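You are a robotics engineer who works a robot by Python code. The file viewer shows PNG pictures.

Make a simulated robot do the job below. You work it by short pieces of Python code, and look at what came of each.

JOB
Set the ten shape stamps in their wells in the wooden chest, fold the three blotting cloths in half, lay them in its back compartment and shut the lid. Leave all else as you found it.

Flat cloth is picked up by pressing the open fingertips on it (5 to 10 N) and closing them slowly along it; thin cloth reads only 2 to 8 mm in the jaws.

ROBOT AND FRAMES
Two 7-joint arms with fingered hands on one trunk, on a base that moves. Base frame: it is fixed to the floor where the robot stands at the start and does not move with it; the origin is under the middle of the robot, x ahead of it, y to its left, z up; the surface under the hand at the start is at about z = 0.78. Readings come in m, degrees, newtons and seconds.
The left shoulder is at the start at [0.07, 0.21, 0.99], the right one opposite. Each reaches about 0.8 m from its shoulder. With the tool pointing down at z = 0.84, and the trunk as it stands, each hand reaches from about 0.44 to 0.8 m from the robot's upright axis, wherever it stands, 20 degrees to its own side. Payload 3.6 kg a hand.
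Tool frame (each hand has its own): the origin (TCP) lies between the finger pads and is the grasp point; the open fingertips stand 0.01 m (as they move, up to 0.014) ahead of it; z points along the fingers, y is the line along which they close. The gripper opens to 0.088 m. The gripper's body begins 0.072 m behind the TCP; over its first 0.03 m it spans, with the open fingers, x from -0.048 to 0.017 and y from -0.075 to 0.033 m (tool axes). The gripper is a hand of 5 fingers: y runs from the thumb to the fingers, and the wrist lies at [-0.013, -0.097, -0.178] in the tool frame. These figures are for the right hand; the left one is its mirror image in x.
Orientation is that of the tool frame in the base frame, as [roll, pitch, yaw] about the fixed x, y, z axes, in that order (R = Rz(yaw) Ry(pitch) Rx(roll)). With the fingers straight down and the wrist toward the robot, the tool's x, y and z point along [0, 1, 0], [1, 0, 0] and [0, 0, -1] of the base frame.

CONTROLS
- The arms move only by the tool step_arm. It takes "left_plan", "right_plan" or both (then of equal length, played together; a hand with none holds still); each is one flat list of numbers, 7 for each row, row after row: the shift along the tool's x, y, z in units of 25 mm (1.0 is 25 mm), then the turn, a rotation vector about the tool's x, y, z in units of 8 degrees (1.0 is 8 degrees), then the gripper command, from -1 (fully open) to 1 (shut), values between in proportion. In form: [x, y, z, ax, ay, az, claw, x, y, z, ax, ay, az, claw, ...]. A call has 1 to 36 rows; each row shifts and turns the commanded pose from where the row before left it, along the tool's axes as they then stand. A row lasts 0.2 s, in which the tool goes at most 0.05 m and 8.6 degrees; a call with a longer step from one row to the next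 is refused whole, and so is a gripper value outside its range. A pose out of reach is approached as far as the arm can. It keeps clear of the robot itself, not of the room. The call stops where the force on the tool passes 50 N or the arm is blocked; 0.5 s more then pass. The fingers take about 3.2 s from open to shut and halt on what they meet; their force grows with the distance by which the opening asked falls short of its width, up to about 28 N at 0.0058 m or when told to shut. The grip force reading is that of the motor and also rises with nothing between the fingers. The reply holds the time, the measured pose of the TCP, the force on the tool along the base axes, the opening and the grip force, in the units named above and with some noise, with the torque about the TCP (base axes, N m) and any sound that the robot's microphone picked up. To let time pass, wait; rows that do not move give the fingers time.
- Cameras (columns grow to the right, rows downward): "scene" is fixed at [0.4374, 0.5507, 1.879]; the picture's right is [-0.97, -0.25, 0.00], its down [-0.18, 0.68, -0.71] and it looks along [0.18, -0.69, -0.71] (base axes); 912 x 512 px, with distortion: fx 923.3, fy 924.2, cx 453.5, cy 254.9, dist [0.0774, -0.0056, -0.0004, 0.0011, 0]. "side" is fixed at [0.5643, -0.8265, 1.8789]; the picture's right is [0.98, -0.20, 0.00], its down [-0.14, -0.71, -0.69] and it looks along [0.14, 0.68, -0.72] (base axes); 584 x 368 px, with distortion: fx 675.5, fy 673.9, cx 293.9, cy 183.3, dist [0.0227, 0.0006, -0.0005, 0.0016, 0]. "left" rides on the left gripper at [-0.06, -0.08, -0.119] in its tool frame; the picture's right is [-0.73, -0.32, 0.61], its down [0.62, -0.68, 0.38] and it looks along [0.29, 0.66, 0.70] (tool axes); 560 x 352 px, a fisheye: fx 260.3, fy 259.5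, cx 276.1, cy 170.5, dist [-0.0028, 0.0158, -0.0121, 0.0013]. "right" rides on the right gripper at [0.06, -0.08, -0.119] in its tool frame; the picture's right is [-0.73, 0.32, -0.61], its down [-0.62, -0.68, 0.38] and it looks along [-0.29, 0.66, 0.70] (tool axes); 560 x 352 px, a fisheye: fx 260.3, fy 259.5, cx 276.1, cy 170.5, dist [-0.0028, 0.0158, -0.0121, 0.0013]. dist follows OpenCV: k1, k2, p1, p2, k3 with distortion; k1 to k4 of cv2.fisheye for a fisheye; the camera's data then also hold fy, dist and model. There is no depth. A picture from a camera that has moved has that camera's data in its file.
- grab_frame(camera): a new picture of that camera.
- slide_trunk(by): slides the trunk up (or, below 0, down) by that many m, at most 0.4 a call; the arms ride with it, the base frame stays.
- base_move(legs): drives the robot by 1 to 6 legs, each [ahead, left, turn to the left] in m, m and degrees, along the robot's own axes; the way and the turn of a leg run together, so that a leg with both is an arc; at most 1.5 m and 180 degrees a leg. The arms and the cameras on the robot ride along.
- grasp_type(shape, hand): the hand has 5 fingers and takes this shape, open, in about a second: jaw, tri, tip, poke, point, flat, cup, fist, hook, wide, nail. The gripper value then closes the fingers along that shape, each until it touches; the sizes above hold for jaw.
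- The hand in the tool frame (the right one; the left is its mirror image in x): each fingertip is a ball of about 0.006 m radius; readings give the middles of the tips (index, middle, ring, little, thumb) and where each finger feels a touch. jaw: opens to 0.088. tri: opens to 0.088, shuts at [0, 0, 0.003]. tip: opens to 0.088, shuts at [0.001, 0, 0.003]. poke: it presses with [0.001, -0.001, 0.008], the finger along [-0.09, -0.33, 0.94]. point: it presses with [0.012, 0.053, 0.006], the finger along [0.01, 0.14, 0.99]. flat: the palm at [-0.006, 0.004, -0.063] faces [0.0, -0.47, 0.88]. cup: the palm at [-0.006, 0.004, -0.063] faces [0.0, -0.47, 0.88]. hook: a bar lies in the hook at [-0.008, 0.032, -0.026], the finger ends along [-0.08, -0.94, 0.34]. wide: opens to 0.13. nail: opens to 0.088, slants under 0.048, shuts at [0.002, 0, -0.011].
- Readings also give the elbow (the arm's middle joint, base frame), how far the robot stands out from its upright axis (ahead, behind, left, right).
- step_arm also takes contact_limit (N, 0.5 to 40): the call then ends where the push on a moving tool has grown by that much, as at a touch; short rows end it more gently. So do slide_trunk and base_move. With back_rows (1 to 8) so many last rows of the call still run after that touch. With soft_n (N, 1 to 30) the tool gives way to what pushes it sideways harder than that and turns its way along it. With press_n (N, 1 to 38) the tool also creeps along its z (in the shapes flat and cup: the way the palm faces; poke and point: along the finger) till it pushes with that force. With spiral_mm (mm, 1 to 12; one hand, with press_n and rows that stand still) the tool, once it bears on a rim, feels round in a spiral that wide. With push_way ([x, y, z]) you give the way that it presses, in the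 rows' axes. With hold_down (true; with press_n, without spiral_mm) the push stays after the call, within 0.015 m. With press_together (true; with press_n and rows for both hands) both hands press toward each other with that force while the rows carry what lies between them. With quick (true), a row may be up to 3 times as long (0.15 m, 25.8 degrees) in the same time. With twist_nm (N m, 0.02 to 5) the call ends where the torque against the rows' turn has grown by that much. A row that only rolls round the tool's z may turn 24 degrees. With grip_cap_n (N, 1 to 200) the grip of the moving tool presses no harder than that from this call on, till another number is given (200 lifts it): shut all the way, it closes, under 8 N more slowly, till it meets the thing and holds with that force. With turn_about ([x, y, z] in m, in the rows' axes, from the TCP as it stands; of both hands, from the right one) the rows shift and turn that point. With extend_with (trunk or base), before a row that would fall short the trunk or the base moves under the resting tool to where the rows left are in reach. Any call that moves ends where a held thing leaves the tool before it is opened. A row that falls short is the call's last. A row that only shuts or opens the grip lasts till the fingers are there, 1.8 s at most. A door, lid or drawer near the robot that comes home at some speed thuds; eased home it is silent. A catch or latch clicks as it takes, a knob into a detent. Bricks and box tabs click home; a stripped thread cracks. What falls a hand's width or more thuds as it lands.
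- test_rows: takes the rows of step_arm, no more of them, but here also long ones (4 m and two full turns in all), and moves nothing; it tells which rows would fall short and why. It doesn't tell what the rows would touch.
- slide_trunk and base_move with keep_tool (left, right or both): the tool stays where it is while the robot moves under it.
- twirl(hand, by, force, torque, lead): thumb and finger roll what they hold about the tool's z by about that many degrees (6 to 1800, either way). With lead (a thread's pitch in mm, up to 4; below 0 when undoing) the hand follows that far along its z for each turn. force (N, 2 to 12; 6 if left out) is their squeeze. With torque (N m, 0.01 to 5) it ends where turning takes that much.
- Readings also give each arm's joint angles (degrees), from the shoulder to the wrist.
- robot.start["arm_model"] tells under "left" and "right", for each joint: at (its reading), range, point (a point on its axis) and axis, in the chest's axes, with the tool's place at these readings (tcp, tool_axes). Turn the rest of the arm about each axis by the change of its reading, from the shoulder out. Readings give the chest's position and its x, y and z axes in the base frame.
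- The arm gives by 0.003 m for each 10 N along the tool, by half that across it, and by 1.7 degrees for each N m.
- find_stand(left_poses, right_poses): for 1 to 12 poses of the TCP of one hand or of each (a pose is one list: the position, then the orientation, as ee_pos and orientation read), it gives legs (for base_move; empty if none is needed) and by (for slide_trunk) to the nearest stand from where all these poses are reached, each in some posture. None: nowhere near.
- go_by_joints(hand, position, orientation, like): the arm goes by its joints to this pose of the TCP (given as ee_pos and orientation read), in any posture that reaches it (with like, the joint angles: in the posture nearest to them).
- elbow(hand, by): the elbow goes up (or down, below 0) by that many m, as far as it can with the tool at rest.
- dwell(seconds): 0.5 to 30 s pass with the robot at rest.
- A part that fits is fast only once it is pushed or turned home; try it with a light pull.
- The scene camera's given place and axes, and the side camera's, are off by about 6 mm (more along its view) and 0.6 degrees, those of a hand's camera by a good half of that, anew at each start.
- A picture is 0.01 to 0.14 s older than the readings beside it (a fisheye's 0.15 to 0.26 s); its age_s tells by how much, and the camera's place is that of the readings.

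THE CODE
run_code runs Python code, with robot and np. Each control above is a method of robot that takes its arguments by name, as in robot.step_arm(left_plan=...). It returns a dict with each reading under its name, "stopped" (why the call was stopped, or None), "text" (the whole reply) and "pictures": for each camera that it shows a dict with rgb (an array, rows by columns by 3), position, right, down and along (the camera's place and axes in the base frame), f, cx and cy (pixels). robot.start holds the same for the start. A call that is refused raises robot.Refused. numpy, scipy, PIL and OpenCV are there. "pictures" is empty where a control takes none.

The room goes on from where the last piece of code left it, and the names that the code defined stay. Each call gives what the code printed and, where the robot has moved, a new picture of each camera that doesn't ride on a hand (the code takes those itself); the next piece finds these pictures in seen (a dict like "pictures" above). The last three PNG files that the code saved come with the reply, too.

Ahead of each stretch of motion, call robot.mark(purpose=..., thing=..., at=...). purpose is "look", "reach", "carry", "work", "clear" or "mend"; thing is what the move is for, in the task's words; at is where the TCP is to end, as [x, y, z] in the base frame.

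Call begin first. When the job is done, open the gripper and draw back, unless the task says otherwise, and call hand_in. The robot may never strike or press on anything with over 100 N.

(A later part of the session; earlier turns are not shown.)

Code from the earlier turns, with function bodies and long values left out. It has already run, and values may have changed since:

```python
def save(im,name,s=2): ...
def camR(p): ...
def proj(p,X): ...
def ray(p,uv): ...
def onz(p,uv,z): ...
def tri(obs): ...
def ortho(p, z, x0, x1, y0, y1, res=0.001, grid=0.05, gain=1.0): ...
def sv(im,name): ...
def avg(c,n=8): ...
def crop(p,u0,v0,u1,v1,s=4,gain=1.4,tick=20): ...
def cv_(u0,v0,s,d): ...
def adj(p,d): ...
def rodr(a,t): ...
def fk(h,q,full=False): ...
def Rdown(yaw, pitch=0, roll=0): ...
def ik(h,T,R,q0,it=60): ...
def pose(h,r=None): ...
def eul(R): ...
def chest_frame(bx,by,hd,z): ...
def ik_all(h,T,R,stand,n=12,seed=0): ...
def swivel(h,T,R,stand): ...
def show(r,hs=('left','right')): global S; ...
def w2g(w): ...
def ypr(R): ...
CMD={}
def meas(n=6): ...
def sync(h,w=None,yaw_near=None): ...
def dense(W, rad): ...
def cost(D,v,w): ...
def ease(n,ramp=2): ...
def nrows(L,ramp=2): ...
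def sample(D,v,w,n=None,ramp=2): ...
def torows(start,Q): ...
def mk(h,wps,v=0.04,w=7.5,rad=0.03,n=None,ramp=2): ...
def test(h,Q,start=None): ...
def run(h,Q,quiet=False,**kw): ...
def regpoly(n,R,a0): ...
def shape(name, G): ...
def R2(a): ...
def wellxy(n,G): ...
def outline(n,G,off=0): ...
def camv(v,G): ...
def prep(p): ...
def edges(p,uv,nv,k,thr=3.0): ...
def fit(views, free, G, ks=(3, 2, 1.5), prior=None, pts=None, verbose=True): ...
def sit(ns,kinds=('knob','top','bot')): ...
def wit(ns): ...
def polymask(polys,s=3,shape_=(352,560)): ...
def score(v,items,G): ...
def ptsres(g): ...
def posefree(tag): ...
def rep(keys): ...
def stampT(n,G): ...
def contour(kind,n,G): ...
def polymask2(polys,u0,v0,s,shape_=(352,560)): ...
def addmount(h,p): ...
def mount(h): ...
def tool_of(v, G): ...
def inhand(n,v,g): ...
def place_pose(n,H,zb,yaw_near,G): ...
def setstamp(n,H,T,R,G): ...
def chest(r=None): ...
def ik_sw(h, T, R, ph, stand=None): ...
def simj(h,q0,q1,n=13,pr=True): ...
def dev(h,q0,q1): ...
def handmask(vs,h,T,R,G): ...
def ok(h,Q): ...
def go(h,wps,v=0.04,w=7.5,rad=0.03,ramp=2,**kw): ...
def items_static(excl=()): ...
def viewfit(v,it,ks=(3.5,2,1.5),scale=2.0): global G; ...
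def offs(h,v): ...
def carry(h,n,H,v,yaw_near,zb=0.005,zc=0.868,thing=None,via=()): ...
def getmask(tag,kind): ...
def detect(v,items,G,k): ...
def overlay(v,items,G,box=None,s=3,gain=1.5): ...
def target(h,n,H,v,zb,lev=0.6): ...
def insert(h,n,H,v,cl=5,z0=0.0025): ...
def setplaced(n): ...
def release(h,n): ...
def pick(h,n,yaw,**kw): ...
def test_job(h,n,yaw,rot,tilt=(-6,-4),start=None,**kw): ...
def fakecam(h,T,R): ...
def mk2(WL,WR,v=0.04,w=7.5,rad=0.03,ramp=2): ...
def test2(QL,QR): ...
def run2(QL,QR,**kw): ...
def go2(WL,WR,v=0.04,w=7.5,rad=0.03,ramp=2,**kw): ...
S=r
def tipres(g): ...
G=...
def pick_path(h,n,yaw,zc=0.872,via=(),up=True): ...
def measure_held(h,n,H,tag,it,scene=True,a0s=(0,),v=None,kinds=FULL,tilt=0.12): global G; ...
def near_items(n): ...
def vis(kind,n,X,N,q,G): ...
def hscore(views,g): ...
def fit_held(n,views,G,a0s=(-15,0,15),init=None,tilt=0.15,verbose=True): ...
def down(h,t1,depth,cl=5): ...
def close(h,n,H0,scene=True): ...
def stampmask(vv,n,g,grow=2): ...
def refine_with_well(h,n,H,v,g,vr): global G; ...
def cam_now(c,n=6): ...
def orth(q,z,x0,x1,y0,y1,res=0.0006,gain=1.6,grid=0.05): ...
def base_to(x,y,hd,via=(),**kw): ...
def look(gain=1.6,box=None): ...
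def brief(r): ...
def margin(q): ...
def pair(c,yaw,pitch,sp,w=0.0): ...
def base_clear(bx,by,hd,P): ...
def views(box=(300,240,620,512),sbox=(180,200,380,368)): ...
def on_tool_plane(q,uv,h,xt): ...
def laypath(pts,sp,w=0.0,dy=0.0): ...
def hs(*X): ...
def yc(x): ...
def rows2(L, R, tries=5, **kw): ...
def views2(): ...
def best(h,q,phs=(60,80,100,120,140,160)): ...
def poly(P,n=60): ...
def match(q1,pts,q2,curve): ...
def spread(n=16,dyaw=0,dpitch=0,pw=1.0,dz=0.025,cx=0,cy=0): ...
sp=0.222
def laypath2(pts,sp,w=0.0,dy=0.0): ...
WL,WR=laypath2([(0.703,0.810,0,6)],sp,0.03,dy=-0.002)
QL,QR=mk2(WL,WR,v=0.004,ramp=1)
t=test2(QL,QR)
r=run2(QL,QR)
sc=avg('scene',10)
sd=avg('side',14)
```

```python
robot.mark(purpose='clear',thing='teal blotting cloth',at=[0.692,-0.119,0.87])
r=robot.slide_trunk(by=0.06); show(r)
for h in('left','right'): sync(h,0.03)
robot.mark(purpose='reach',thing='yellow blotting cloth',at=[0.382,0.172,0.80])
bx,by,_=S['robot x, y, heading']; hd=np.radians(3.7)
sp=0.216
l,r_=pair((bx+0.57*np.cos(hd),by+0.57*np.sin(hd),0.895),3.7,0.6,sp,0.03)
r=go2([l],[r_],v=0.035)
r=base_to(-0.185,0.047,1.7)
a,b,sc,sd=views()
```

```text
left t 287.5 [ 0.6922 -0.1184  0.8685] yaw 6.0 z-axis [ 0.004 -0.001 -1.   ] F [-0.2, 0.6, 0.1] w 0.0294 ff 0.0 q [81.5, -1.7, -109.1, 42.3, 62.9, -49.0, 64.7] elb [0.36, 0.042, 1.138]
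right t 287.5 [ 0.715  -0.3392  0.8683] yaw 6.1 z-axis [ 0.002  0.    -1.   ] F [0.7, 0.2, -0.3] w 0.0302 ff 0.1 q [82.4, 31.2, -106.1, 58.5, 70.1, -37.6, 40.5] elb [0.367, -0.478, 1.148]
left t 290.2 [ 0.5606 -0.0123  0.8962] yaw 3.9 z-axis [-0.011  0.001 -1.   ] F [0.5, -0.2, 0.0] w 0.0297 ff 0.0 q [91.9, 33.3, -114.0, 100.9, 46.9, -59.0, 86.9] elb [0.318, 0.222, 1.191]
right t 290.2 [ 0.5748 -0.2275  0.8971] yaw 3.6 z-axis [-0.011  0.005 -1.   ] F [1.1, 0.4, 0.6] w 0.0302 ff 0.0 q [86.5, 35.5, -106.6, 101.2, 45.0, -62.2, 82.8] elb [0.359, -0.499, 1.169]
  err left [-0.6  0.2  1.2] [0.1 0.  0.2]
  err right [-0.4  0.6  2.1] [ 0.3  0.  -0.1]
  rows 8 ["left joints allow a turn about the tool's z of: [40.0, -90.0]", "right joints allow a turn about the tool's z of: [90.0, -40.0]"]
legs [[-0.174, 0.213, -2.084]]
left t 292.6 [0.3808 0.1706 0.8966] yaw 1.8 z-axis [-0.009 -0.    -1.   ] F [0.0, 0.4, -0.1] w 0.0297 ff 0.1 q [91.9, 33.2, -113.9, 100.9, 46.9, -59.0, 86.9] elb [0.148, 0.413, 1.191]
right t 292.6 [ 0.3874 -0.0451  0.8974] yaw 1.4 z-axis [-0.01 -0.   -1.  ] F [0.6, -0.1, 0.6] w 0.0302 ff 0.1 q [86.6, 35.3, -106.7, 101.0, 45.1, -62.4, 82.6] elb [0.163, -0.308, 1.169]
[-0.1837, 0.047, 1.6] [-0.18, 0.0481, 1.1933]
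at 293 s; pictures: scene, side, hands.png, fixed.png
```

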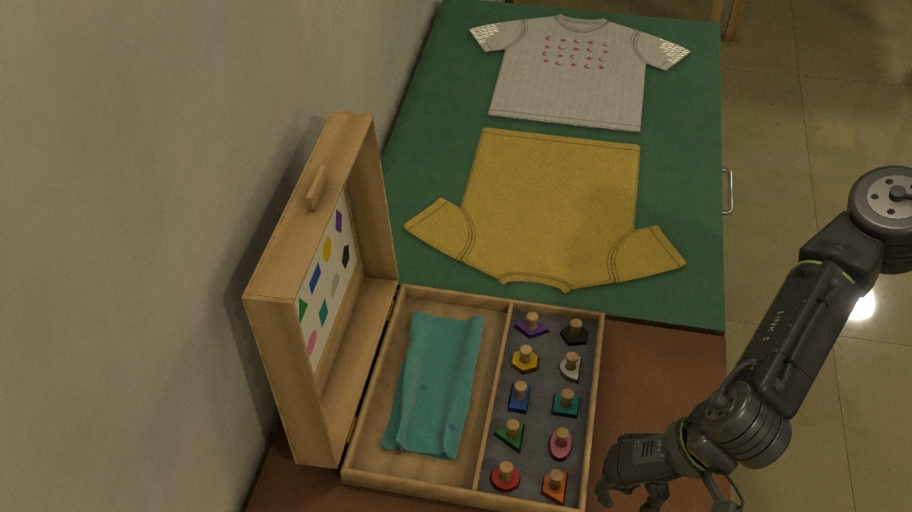

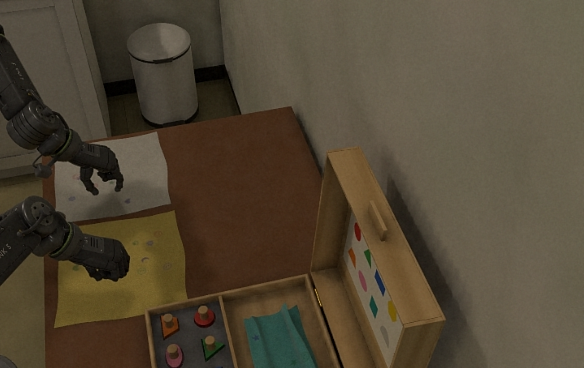

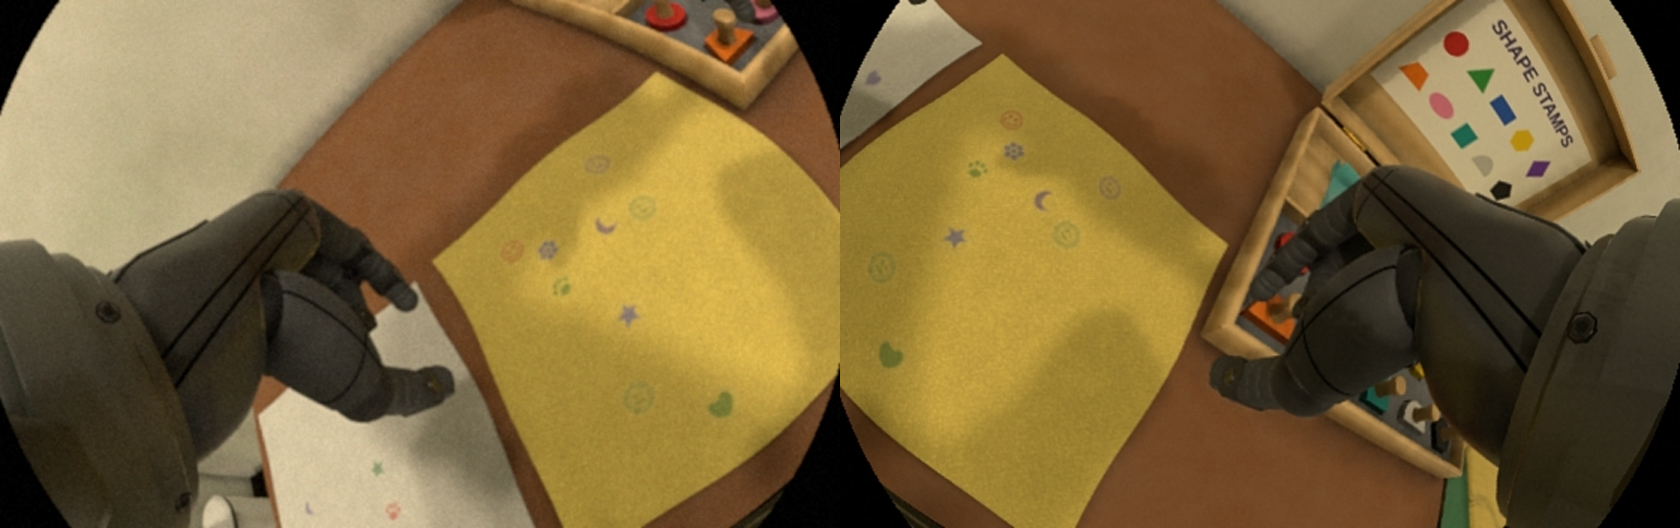

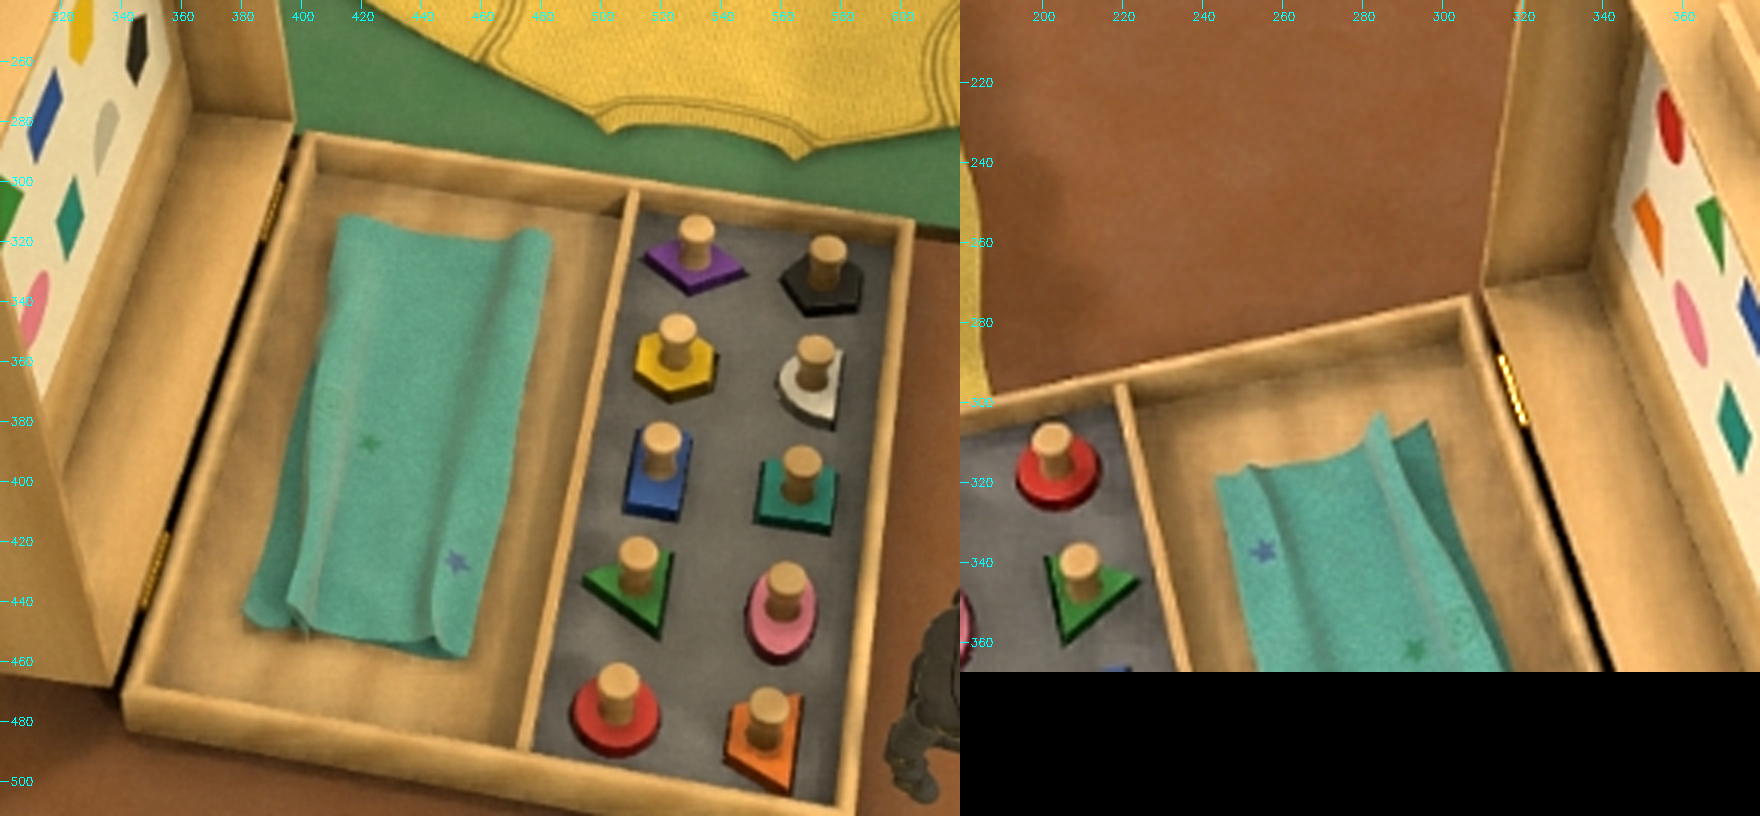

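```python
qL=camv(('left',a,'x'),G); qR=camv(('right',b,'x'),G); qS=camv(('side',sd,'x'),G); qC=camv(('scene',sc,'x'),G)
print('FL',tri([(qL,(433/1.5,261/1.5)),(qR,((1003-840)/1.5,54/1.5))]))
print('FR',tri([(qL,(656/1.5,72/1.5)),(qR,((1227-840)/1.5,245/1.5))]))
print('star',tri([(qL,(629/1.5,315/1.5)),(qR,((955-840)/1.5,238/1.5))]))
ims=[np.array(orth(q,0.786,0.22,0.56,-0.10,0.24,0.0006,1.6,0.02)) for q in (qL,qR,qS)]
sv(np.hstack(ims),'orth.png')
```

```text
FL (array([0.4997, 0.1927, 0.7887]), [0.0017, 0.0017])
FR (array([ 0.5083, -0.0512,  0.7872]), [0.001, 0.001])
star (array([0.3726, 0.0942, 0.7864]), [0.001, 0.001])
at 293 s; pictures: orth.png
```

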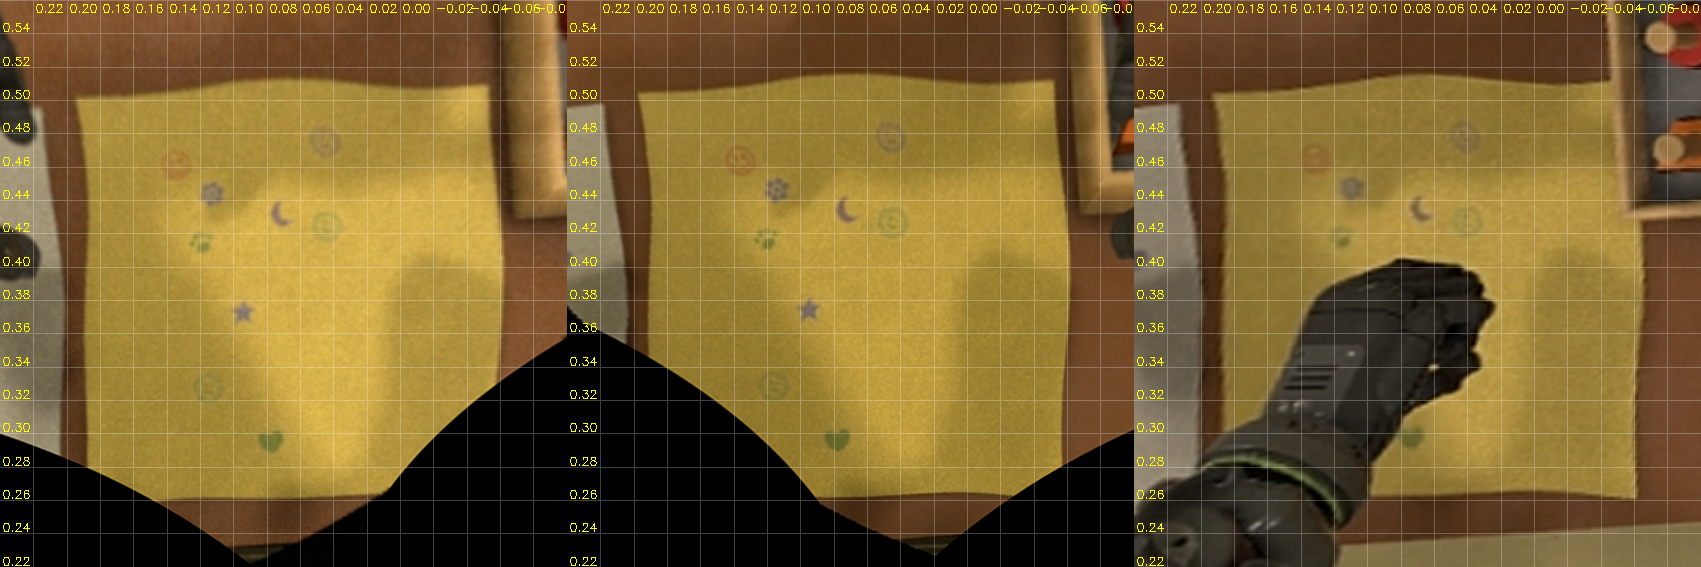

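```python
r=go2([np.r_[0.3795,0.170,0.802,1.6,0.5,0,0.03]],[np.r_[0.3855,-0.042,0.802,1.6,1.2,0,0.03]],v=0.022)
robot.mark(purpose='work',thing='yellow blotting cloth',at=[0.38,0.170,0.792])
g=w2g(0.03)
dn=[[0,0,0.12,0,0,0,g]]+[[0,0,0,0,0,0,g]]*7
r=rows2(dn,dn,press_n=6.5); brief(r)
a,b=look()
```

```text
left t 294.4 [0.3799 0.1694 0.802 ] yaw 1.7 z-axis [-0.011  0.001 -1.   ] F [0.0, 0.1, 0.2] w 0.0297 ff 0.1 q [80.3, 29.0, -116.2, 91.2, 35.8, -52.9, 92.3] elb [0.152, 0.393, 1.134]
right t 294.4 [ 0.3862 -0.0424  0.8017] yaw 1.4 z-axis [-0.017 -0.    -1.   ] F [0.2, 0.6, 1.3] w 0.0302 ff 0.1 q [75.9, 30.5, -109.6, 90.8, 35.1, -55.3, 87.4] elb [0.164, -0.285, 1.117]
  err left [ 0.4 -0.6  0. ] [0.1 0.1 0.1]
  err right [ 0.7 -0.4 -0.3] [ 0.  -0.2 -0.2]
  rows 7 ["left joints allow a turn about the tool's z of: [40.0, -90.0]", "right joints allow a turn about the tool's z of: [90.0, -40.0]"]
left t 296.4 [0.3802 0.1692 0.7904] yaw 1.7 z-axis [-0.005 -0.    -1.   ] F [-0.2, -0.2, 5.9] w 0.0302 ff 0.1 q [78.5, 28.4, -116.0, 89.4, 34.1, -51.9, 92.8] elb [0.151, 0.39, 1.125]
right t 296.4 [ 0.3854 -0.0429  0.7916] yaw 1.4 z-axis [-0.017 -0.    -1.   ] F [0.4, 0.3, 1.9] w 0.0302 ff 0.0 q [74.5, 30.0, -109.6, 89.4, 33.9, -54.4, 87.7] elb [0.163, -0.283, 1.11]
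left_ft_force: [-0.2, -0.2, 5.9]
left_mean force: [0.0, 0.26, 3.61]
left_wrist_torque: [-0.01, -0.12, 0.02]
left_finger_force: 0.1
left_fingertips: [[-0.0001, 0.0213, 0.003], [0.0069, -0.0039, -0.0404], [0.0207, -0.0053, -0.0473], [0.0314, -0.0075, -0.0518], [-0.0001, -0.0218, 0.0025]]
right_ft_force: [0.4, 0.3, 1.9]
right_mean force: [0.32, 0.27, 0.85]
right_wrist_torque: [0.03, 0.05, 0.03]
right_finger_force: 0.0
right_fingertips: [[-0.0005, 0.021, 0.0025], [-0.007, -0.0036, -0.0399], [-0.0211, -0.0046, -0.046], [-0.0294, -0.0073, -0.052], [-0.0005, -0.0202, 0.0022]]
at 296 s; pictures: scene, side, hands.png
```

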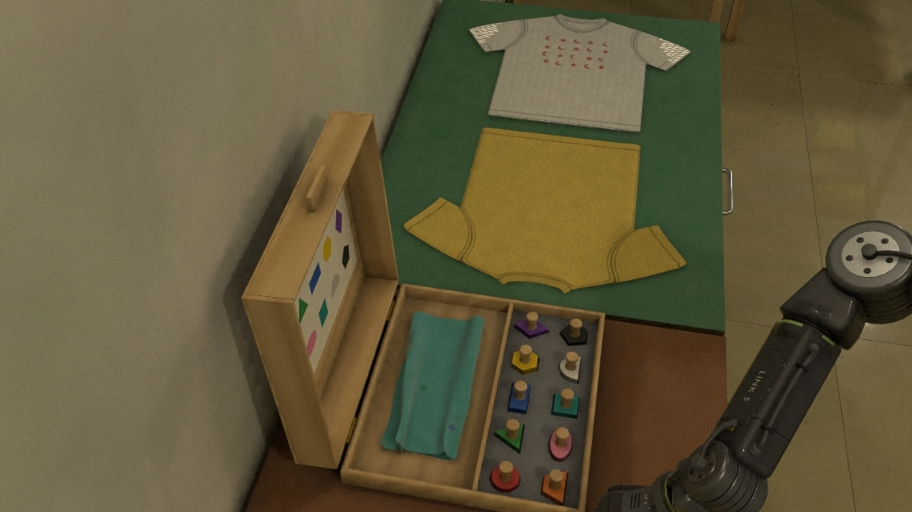

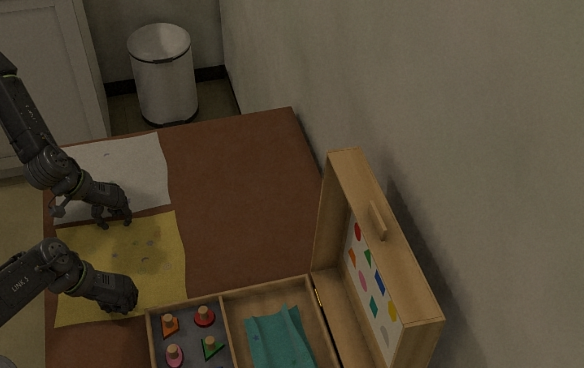

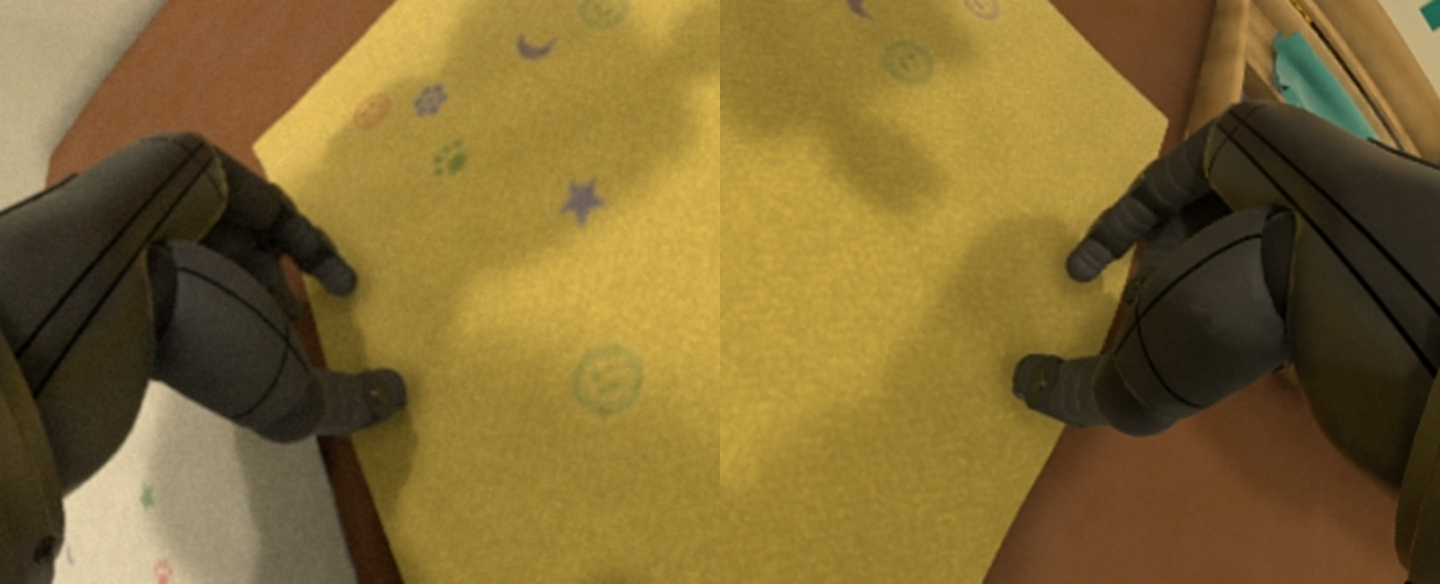

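```python
L=[[0,0,0,-0.4/8,0,0,g]]*2+[[0,0,0,0,0,0,g]]*3
R=[[0,0,0,0,0,0,g]]*5
r=rows2(L,R,press_n=6.5); brief(r)
```

```text
left t 297.6 [0.3799 0.1693 0.7904] yaw 1.6 z-axis [ 0.005  0.    -1.   ] F [-0.7, -0.1, 6.4] w 0.0302 ff 0.0 q [78.2, 28.5, -115.9, 89.6, 33.1, -52.1, 93.3] elb [0.151, 0.391, 1.124]
right t 297.6 [ 0.3855 -0.043   0.7912] yaw 1.4 z-axis [-0.012 -0.    -1.   ] F [0.5, 0.5, 5.8] w 0.0308 ff 0.1 q [74.4, 30.0, -109.5, 89.3, 33.6, -54.3, 87.9] elb [0.163, -0.283, 1.109]
left_ft_force: [-0.7, -0.1, 6.4]
left_mean force: [-0.8, -0.34, 6.32]
left_wrist_torque: [-0.06, 0.06, -0.02]
left_finger_force: 0.0
left_fingertips: [[-0.0001, 0.0213, 0.003], [0.0069, -0.0039, -0.0404], [0.0207, -0.0053, -0.0473], [0.0314, -0.0075, -0.0518], [-0.0001, -0.0218, 0.0025]]
right_ft_force: [0.5, 0.5, 5.8]
right_mean force: [0.43, 0.68, 5.55]
right_wrist_torque: [0.06, -0.06, 0.05]
right_finger_force: 0.1
right_fingertips: [[-0.0005, 0.021, 0.0025], [-0.007, -0.0036, -0.0399], [-0.0211, -0.0046, -0.046], [-0.0294, -0.0073, -0.052], [-0.0005, -0.0202, 0.0022]]
at 298 s; pictures: scene, side
```

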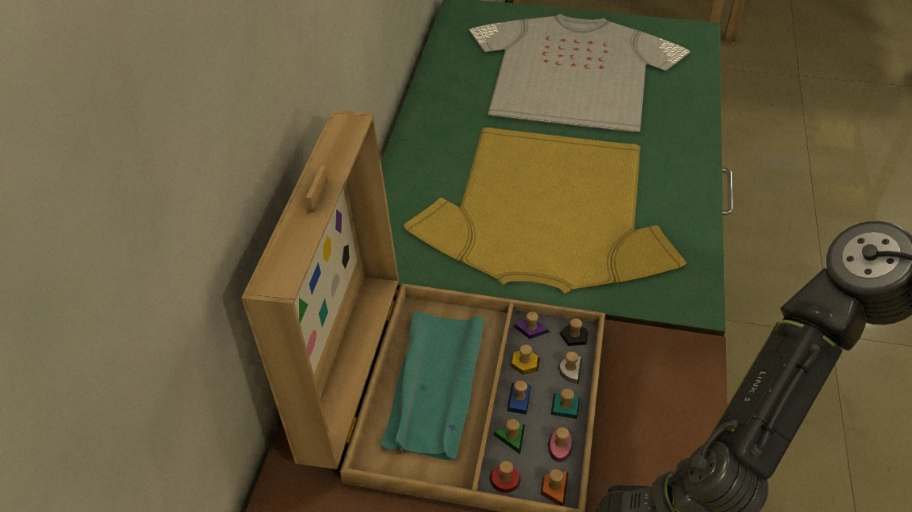

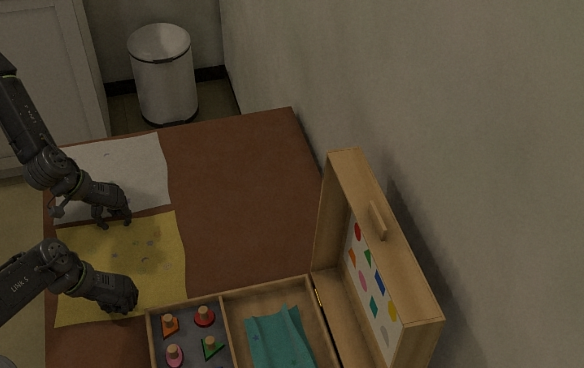

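```python
L=[[0,0,0,0.15/8,0,0,g]]+[[0,0,0,0,0,0,1]]*2
R=[[0,0,0,-0.3/8,0,0,g]]+[[0,0,0,0,0,0,1]]*2
r=rows2(L,R,press_n=7,grip_cap_n=9); brief(r)
a,b=look()
```

```text
early end: stopped in row 2 (left hand): the held thing 
left t 300.3 [0.3786 0.169  0.79  ] yaw 1.7 z-axis [ 0.002  0.002 -1.   ] F [-3.1, -0.7, 5.3] w 0.0 ff 9.2 q [78.2, 28.5, -115.9, 89.8, 33.2, -52.2, 93.3] elb [0.15, 0.391, 1.124]
right t 300.3 [ 0.3858 -0.0429  0.791 ] yaw 1.4 z-axis [-0.01 -0.   -1.  ] F [1.8, 0.3, 2.4] w 0.0043 ff 0.1 q [74.2, 30.0, -109.4, 89.3, 33.3, -54.4, 87.9] elb [0.162, -0.283, 1.109]
left_ft_force: [-3.1, -0.7, 5.3]
left_wrist_torque: [-0.06, 0.13, 0.0]
left_finger_force: 9.2
left_fingertips: [[-0.004, -0.0053, 0.0016], [0.0077, -0.0027, -0.0411], [0.0211, -0.006, -0.0472], [0.0314, -0.0067, -0.0527], [0.0004, -0.0124, 0.002]]
right_ft_force: [1.8, 0.3, 2.4]
right_wrist_torque: [-0.03, 0.09, 0.0]
right_finger_force: 0.1
right_fingertips: [[0.0006, 0.0118, 0.0036], [-0.0071, -0.0031, -0.0424], [-0.021, -0.0049, -0.0494], [-0.03, -0.0071, -0.0545], [-0.0004, 0.0041, 0.0008]]
at 300 s; pictures: scene, side, hands.png
```

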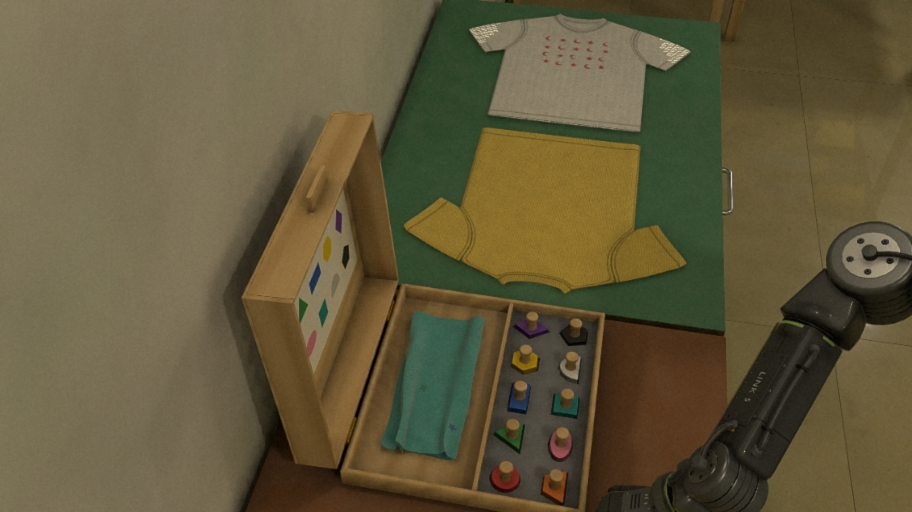

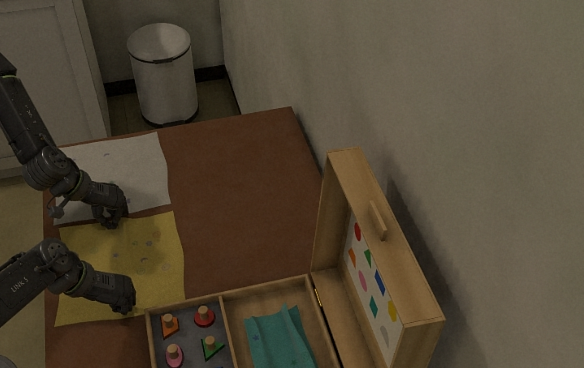

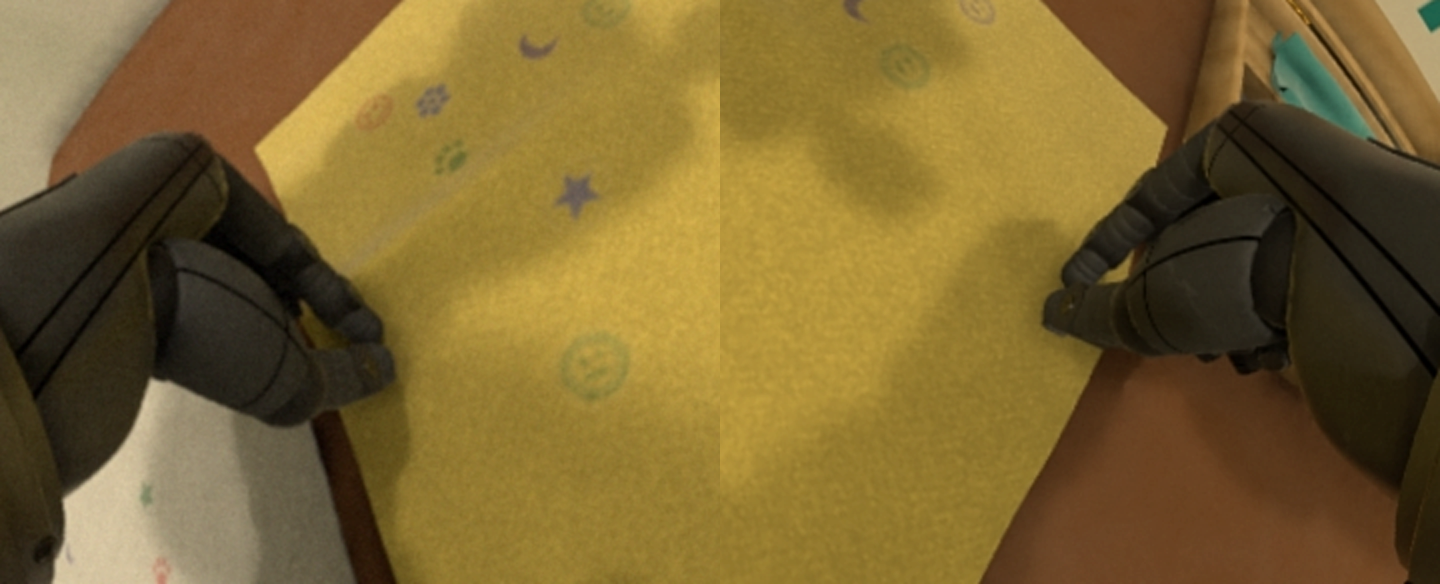

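```python
sd=avg('side',10)
qL=camv(('left',a,'x'),G); qR=camv(('right',b,'x'),G); qS=camv(('side',sd,'x'),G)
ims=[np.array(orth(q,0.786,0.22,0.56,-0.10,0.24,0.0006,1.6,0.02)) for q in (qL,qR,qS)]
sv(np.hstack(ims),'orth.png')
```

```text
at 300 s; pictures: orth.png
```

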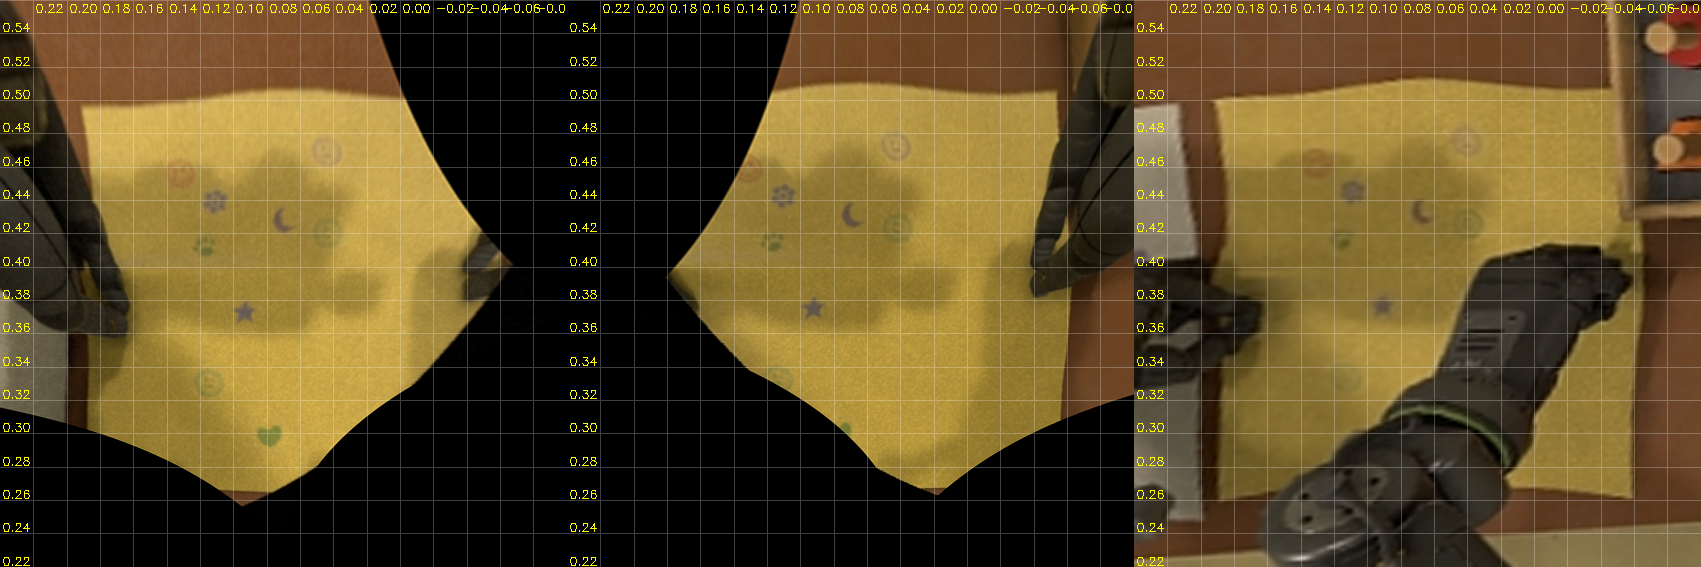

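```python
robot.mark(purpose='mend',thing='yellow blotting cloth',at=[0.381,0.169,0.79])
for h in('left','right'): sync(h,0.0)
print(CMD)
r=go2([np.r_[0.380,0.169,0.798,1.6,0,0,0.004],np.r_[0.381,0.169,0.798,1.6,0,0,0.05]],[np.r_[0.385,-0.042,0.798,1.5,0.5,0,0.006],np.r_[0.384,-0.042,0.798,1.5,0.5,0,0.05]],v=0.006,rad=0.002)
g=w2g(0.05)
dn=[[0,0,0,0,0,0,g]]*8
r=rows2(dn,dn,press_n=9); brief(r)
a,b=look()
```

```text
{'right': array([ 0.3858, -0.0429,  0.791 ,  1.4   ,  0.6   , -0.    ,  0.    ]), 'left': array([ 0.3786,  0.169 ,  0.79  ,  1.7   , -0.1   ,  0.1   ,  0.    ])}
left t 304.1 [0.3821 0.1695 0.7957] yaw 1.7 z-axis [ 0.003  0.002 -1.   ] F [0.3, 0.0, 0.4] w 0.0486 ff 0.0 q [78.8, 28.8, -115.5, 90.2, 33.8, -52.6, 92.7] elb [0.151, 0.392, 1.127]
right t 304.1 [ 0.3851 -0.0418  0.796 ] yaw 1.4 z-axis [-0.012 -0.    -1.   ] F [0.3, 0.5, 0.4] w 0.0481 ff 0.1 q [74.7, 30.4, -109.1, 90.4, 33.7, -55.2, 87.8] elb [0.163, -0.285, 1.112]
  err left [ 1.1  0.5 -2.3] [ 0.1 -0.2  0.1]
  err right [ 1.1  0.2 -2. ] [-0.   0.2 -0.1]
  rows 10 ["left joints allow a turn about the tool's z of: [40.0, -90.0]", "right joints allow a turn about the tool's z of: [90.0, -40.0]"]
left t 306.4 [0.3824 0.1687 0.7902] yaw 1.7 z-axis [ 0.007  0.002 -1.   ] F [2.6, -0.7, 7.4] w 0.0397 ff 5.7 q [77.8, 28.3, -115.3, 88.7, 33.3, -51.9, 92.6] elb [0.151, 0.389, 1.122]
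right t 306.4 [ 0.3846 -0.0425  0.791 ] yaw 1.3 z-axis [-0.003 -0.    -1.   ] F [0.8, -2.3, 9.8] w 0.0497 ff 0.0 q [73.7, 30.0, -108.9, 89.4, 32.6, -54.8, 88.1] elb [0.162, -0.283, 1.107]
left_ft_force: [2.6, -0.7, 7.4]
left_mean force: [0.07, 0.64, 6.91]
left_wrist_torque: [0.03, -0.11, -0.02]
left_finger_force: 5.7
left_fingertips: [[-0.0004, 0.0256, 0.0029], [0.0068, -0.0033, -0.0423], [0.021, -0.0064, -0.0491], [0.0299, -0.0077, -0.0536], [0.0002, -0.0256, 0.0021]]
right_ft_force: [0.8, -2.3, 9.8]
right_mean force: [0.32, -1.05, 6.86]
right_wrist_torque: [-0.08, 0.17, -0.08]
right_finger_force: 0.0
right_fingertips: [[0.0002, 0.0301, 0.0035], [-0.0067, -0.0035, -0.0402], [-0.0205, -0.0039, -0.0476], [-0.0293, -0.0075, -0.0518], [0.0, -0.0307, 0.003]]
at 307 s; pictures: scene, side, hands.png
```

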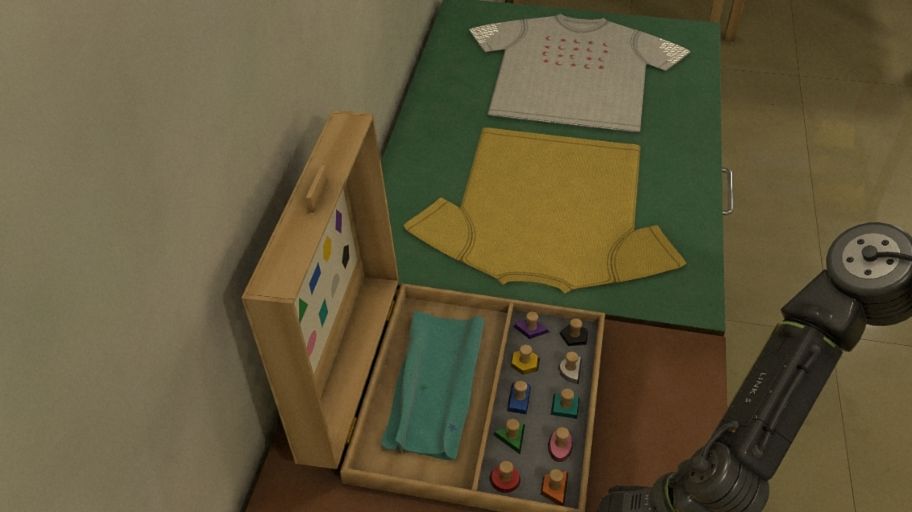

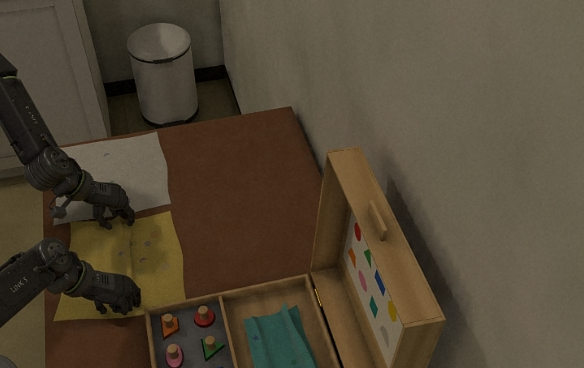

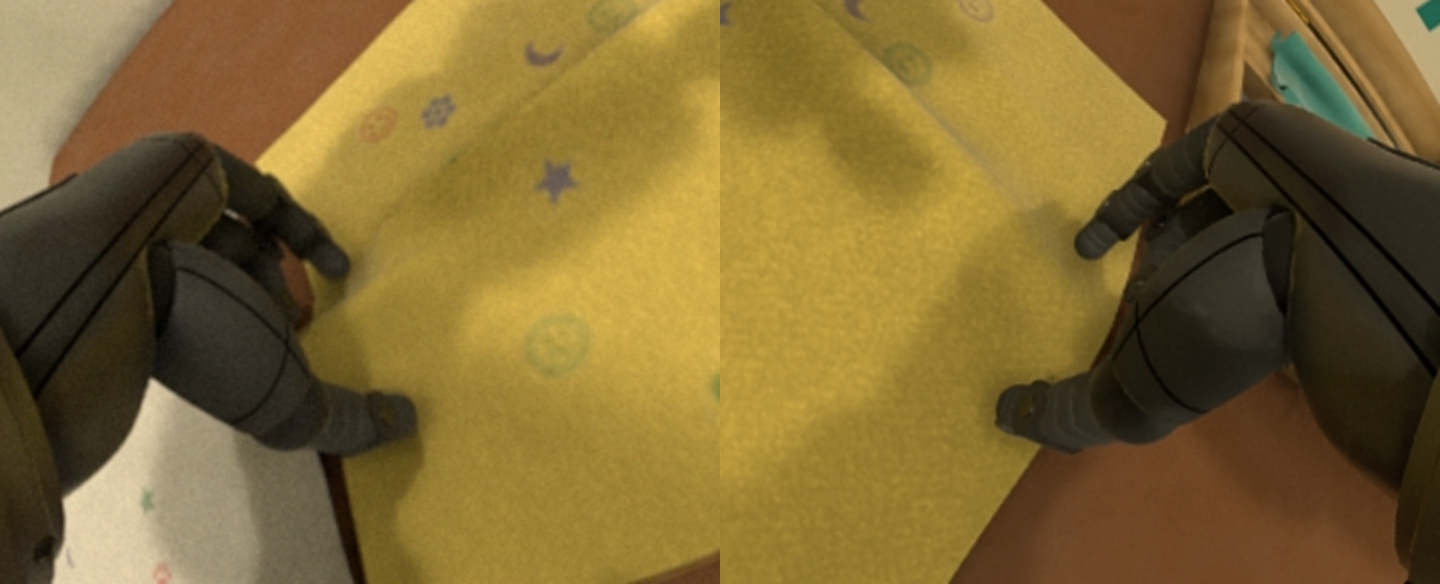

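```python
sd=avg('side',10)
qL=camv(('left',a,'x'),G); qR=camv(('right',b,'x'),G); qS=camv(('side',sd,'x'),G)
ims=[np.array(orth(q,0.786,0.22,0.56,-0.10,0.24,0.0006,1.6,0.02)) for q in (qL,qR,qS)]
sv(np.hstack(ims),'orth.png')
sv(np.array(crop(sd,40,195,200,335,7,2.6,10)),'z1.png')
r=robot.grab_frame(camera='side'); print([l for l in r['text'].split('\n') if 'width' in l or 'force' in l or 'tips' in l])
```

```text
[]
at 307 s; pictures: orth.png, z1.png
```

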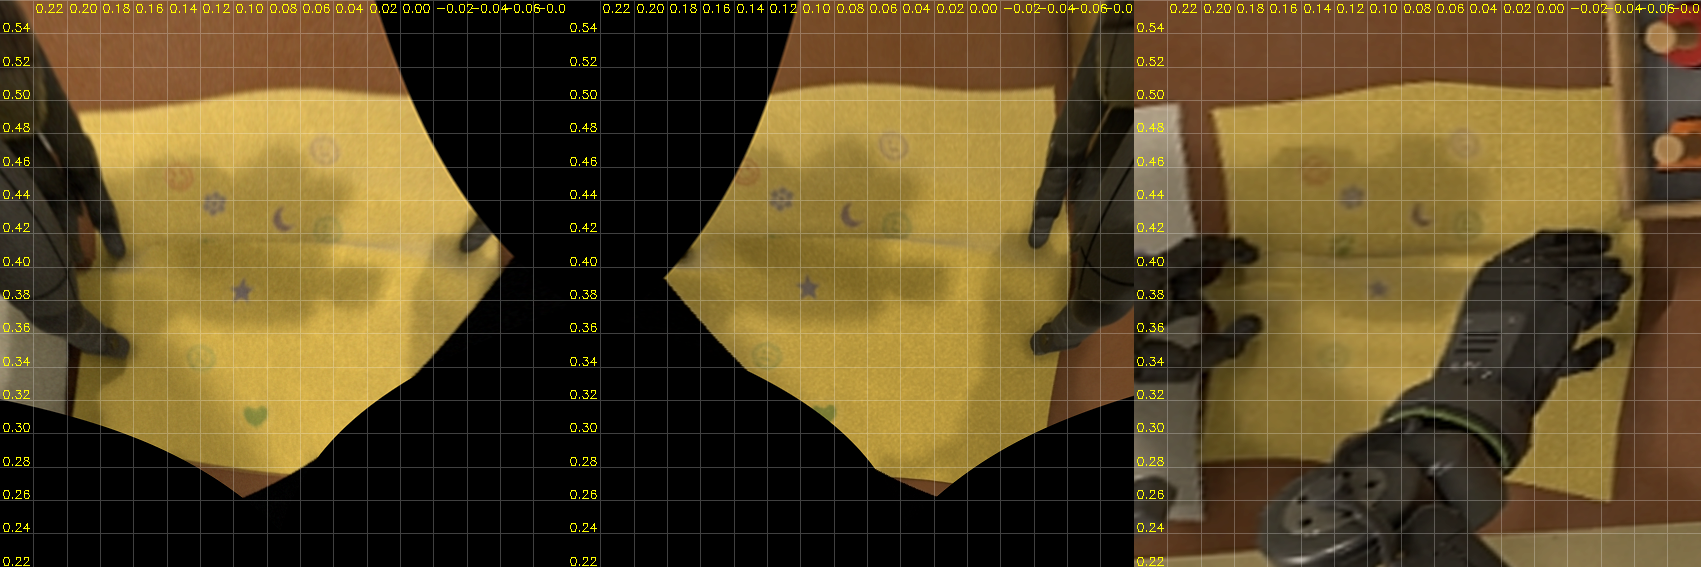

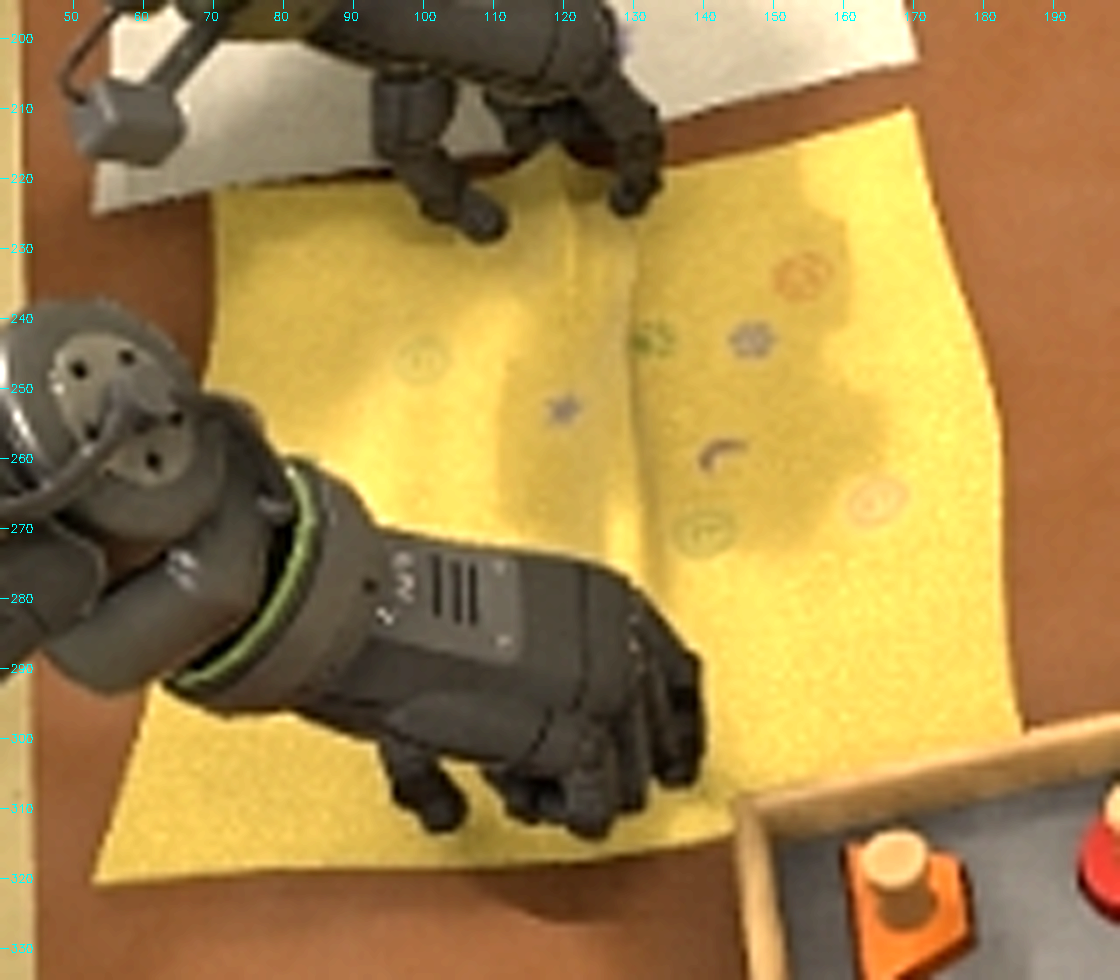

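```python
sync('left',0.04); CMD['left'][2]-=0.002
r=go('left',[np.r_[0.382,0.169,0.799,1.6,0,0,0.04],np.r_[0.390,0.171,0.799,1.6,0,0,0.026]],v=0.006,rad=0.002)
gl=w2g(0.026); gr=w2g(0.05)
L=[[0,0,0.1,0,0,0,gl]]+[[0,0,0,0,0,0,gl]]*5
R=[[0,0,0,0.3/8,0,0,gr]]+[[0,0,0,0,0,0,gr]]*5
r=rows2(L,R,press_n=8.5); brief(r)
a,b=look()
```

```text
left t 308.6 [0.3894 0.1718 0.7971] yaw 1.6 z-axis [-0.003 -0.004 -1.   ] F [-0.2, -0.4, -0.1] w 0.0259 ff 0.1 q [78.6, 28.7, -114.6, 88.2, 35.6, -51.3, 90.3] elb [0.151, 0.391, 1.127]
  err mm [-0.6  0.8 -1.9] deg [-0.21  0.19 -0.  ] rows 6
   ["left joints allow a turn about the tool's z of: [40.0, -90.0]"]
left t 310.0 [0.3903 0.1716 0.7904] yaw 1.6 z-axis [ 0.004 -0.003 -1.   ] F [0.0, 0.2, 8.7] w 0.0267 ff 0.0 q [77.4, 28.3, -114.4, 86.9, 34.4, -50.7, 90.5] elb [0.15, 0.389, 1.121]
right t 310.0 [ 0.3856 -0.0411  0.7911] yaw 1.4 z-axis [-0.004  0.002 -1.   ] F [2.8, 0.1, 9.0] w 0.0351 ff 0.6 q [73.7, 29.9, -108.8, 89.3, 32.6, -54.7, 88.0] elb [0.162, -0.282, 1.107]
left_ft_force: [0.0, 0.2, 8.7]
left_mean force: [0.08, 0.39, 6.87]
left_wrist_torque: [-0.05, -0.03, -0.03]
left_finger_force: 0.0
left_fingertips: [[-0.0009, 0.0178, 0.0029], [0.0072, -0.0033, -0.0402], [0.0203, -0.0064, -0.0472], [0.0301, -0.0071, -0.052], [0.0003, -0.0203, 0.0023]]
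right_ft_force: [2.8, 0.1, 9.0]
right_mean force: [3.12, 0.49, 8.22]
right_wrist_torque: [-0.02, -0.1, -0.03]
right_finger_force: 0.6
right_fingertips: [[0.0003, 0.0263, 0.0028], [-0.0075, -0.0032, -0.0409], [-0.0209, -0.0052, -0.0472], [-0.0315, -0.0061, -0.0528], [0.0004, -0.0206, 0.0022]]
at 310 s; pictures: scene, side, hands.png
```

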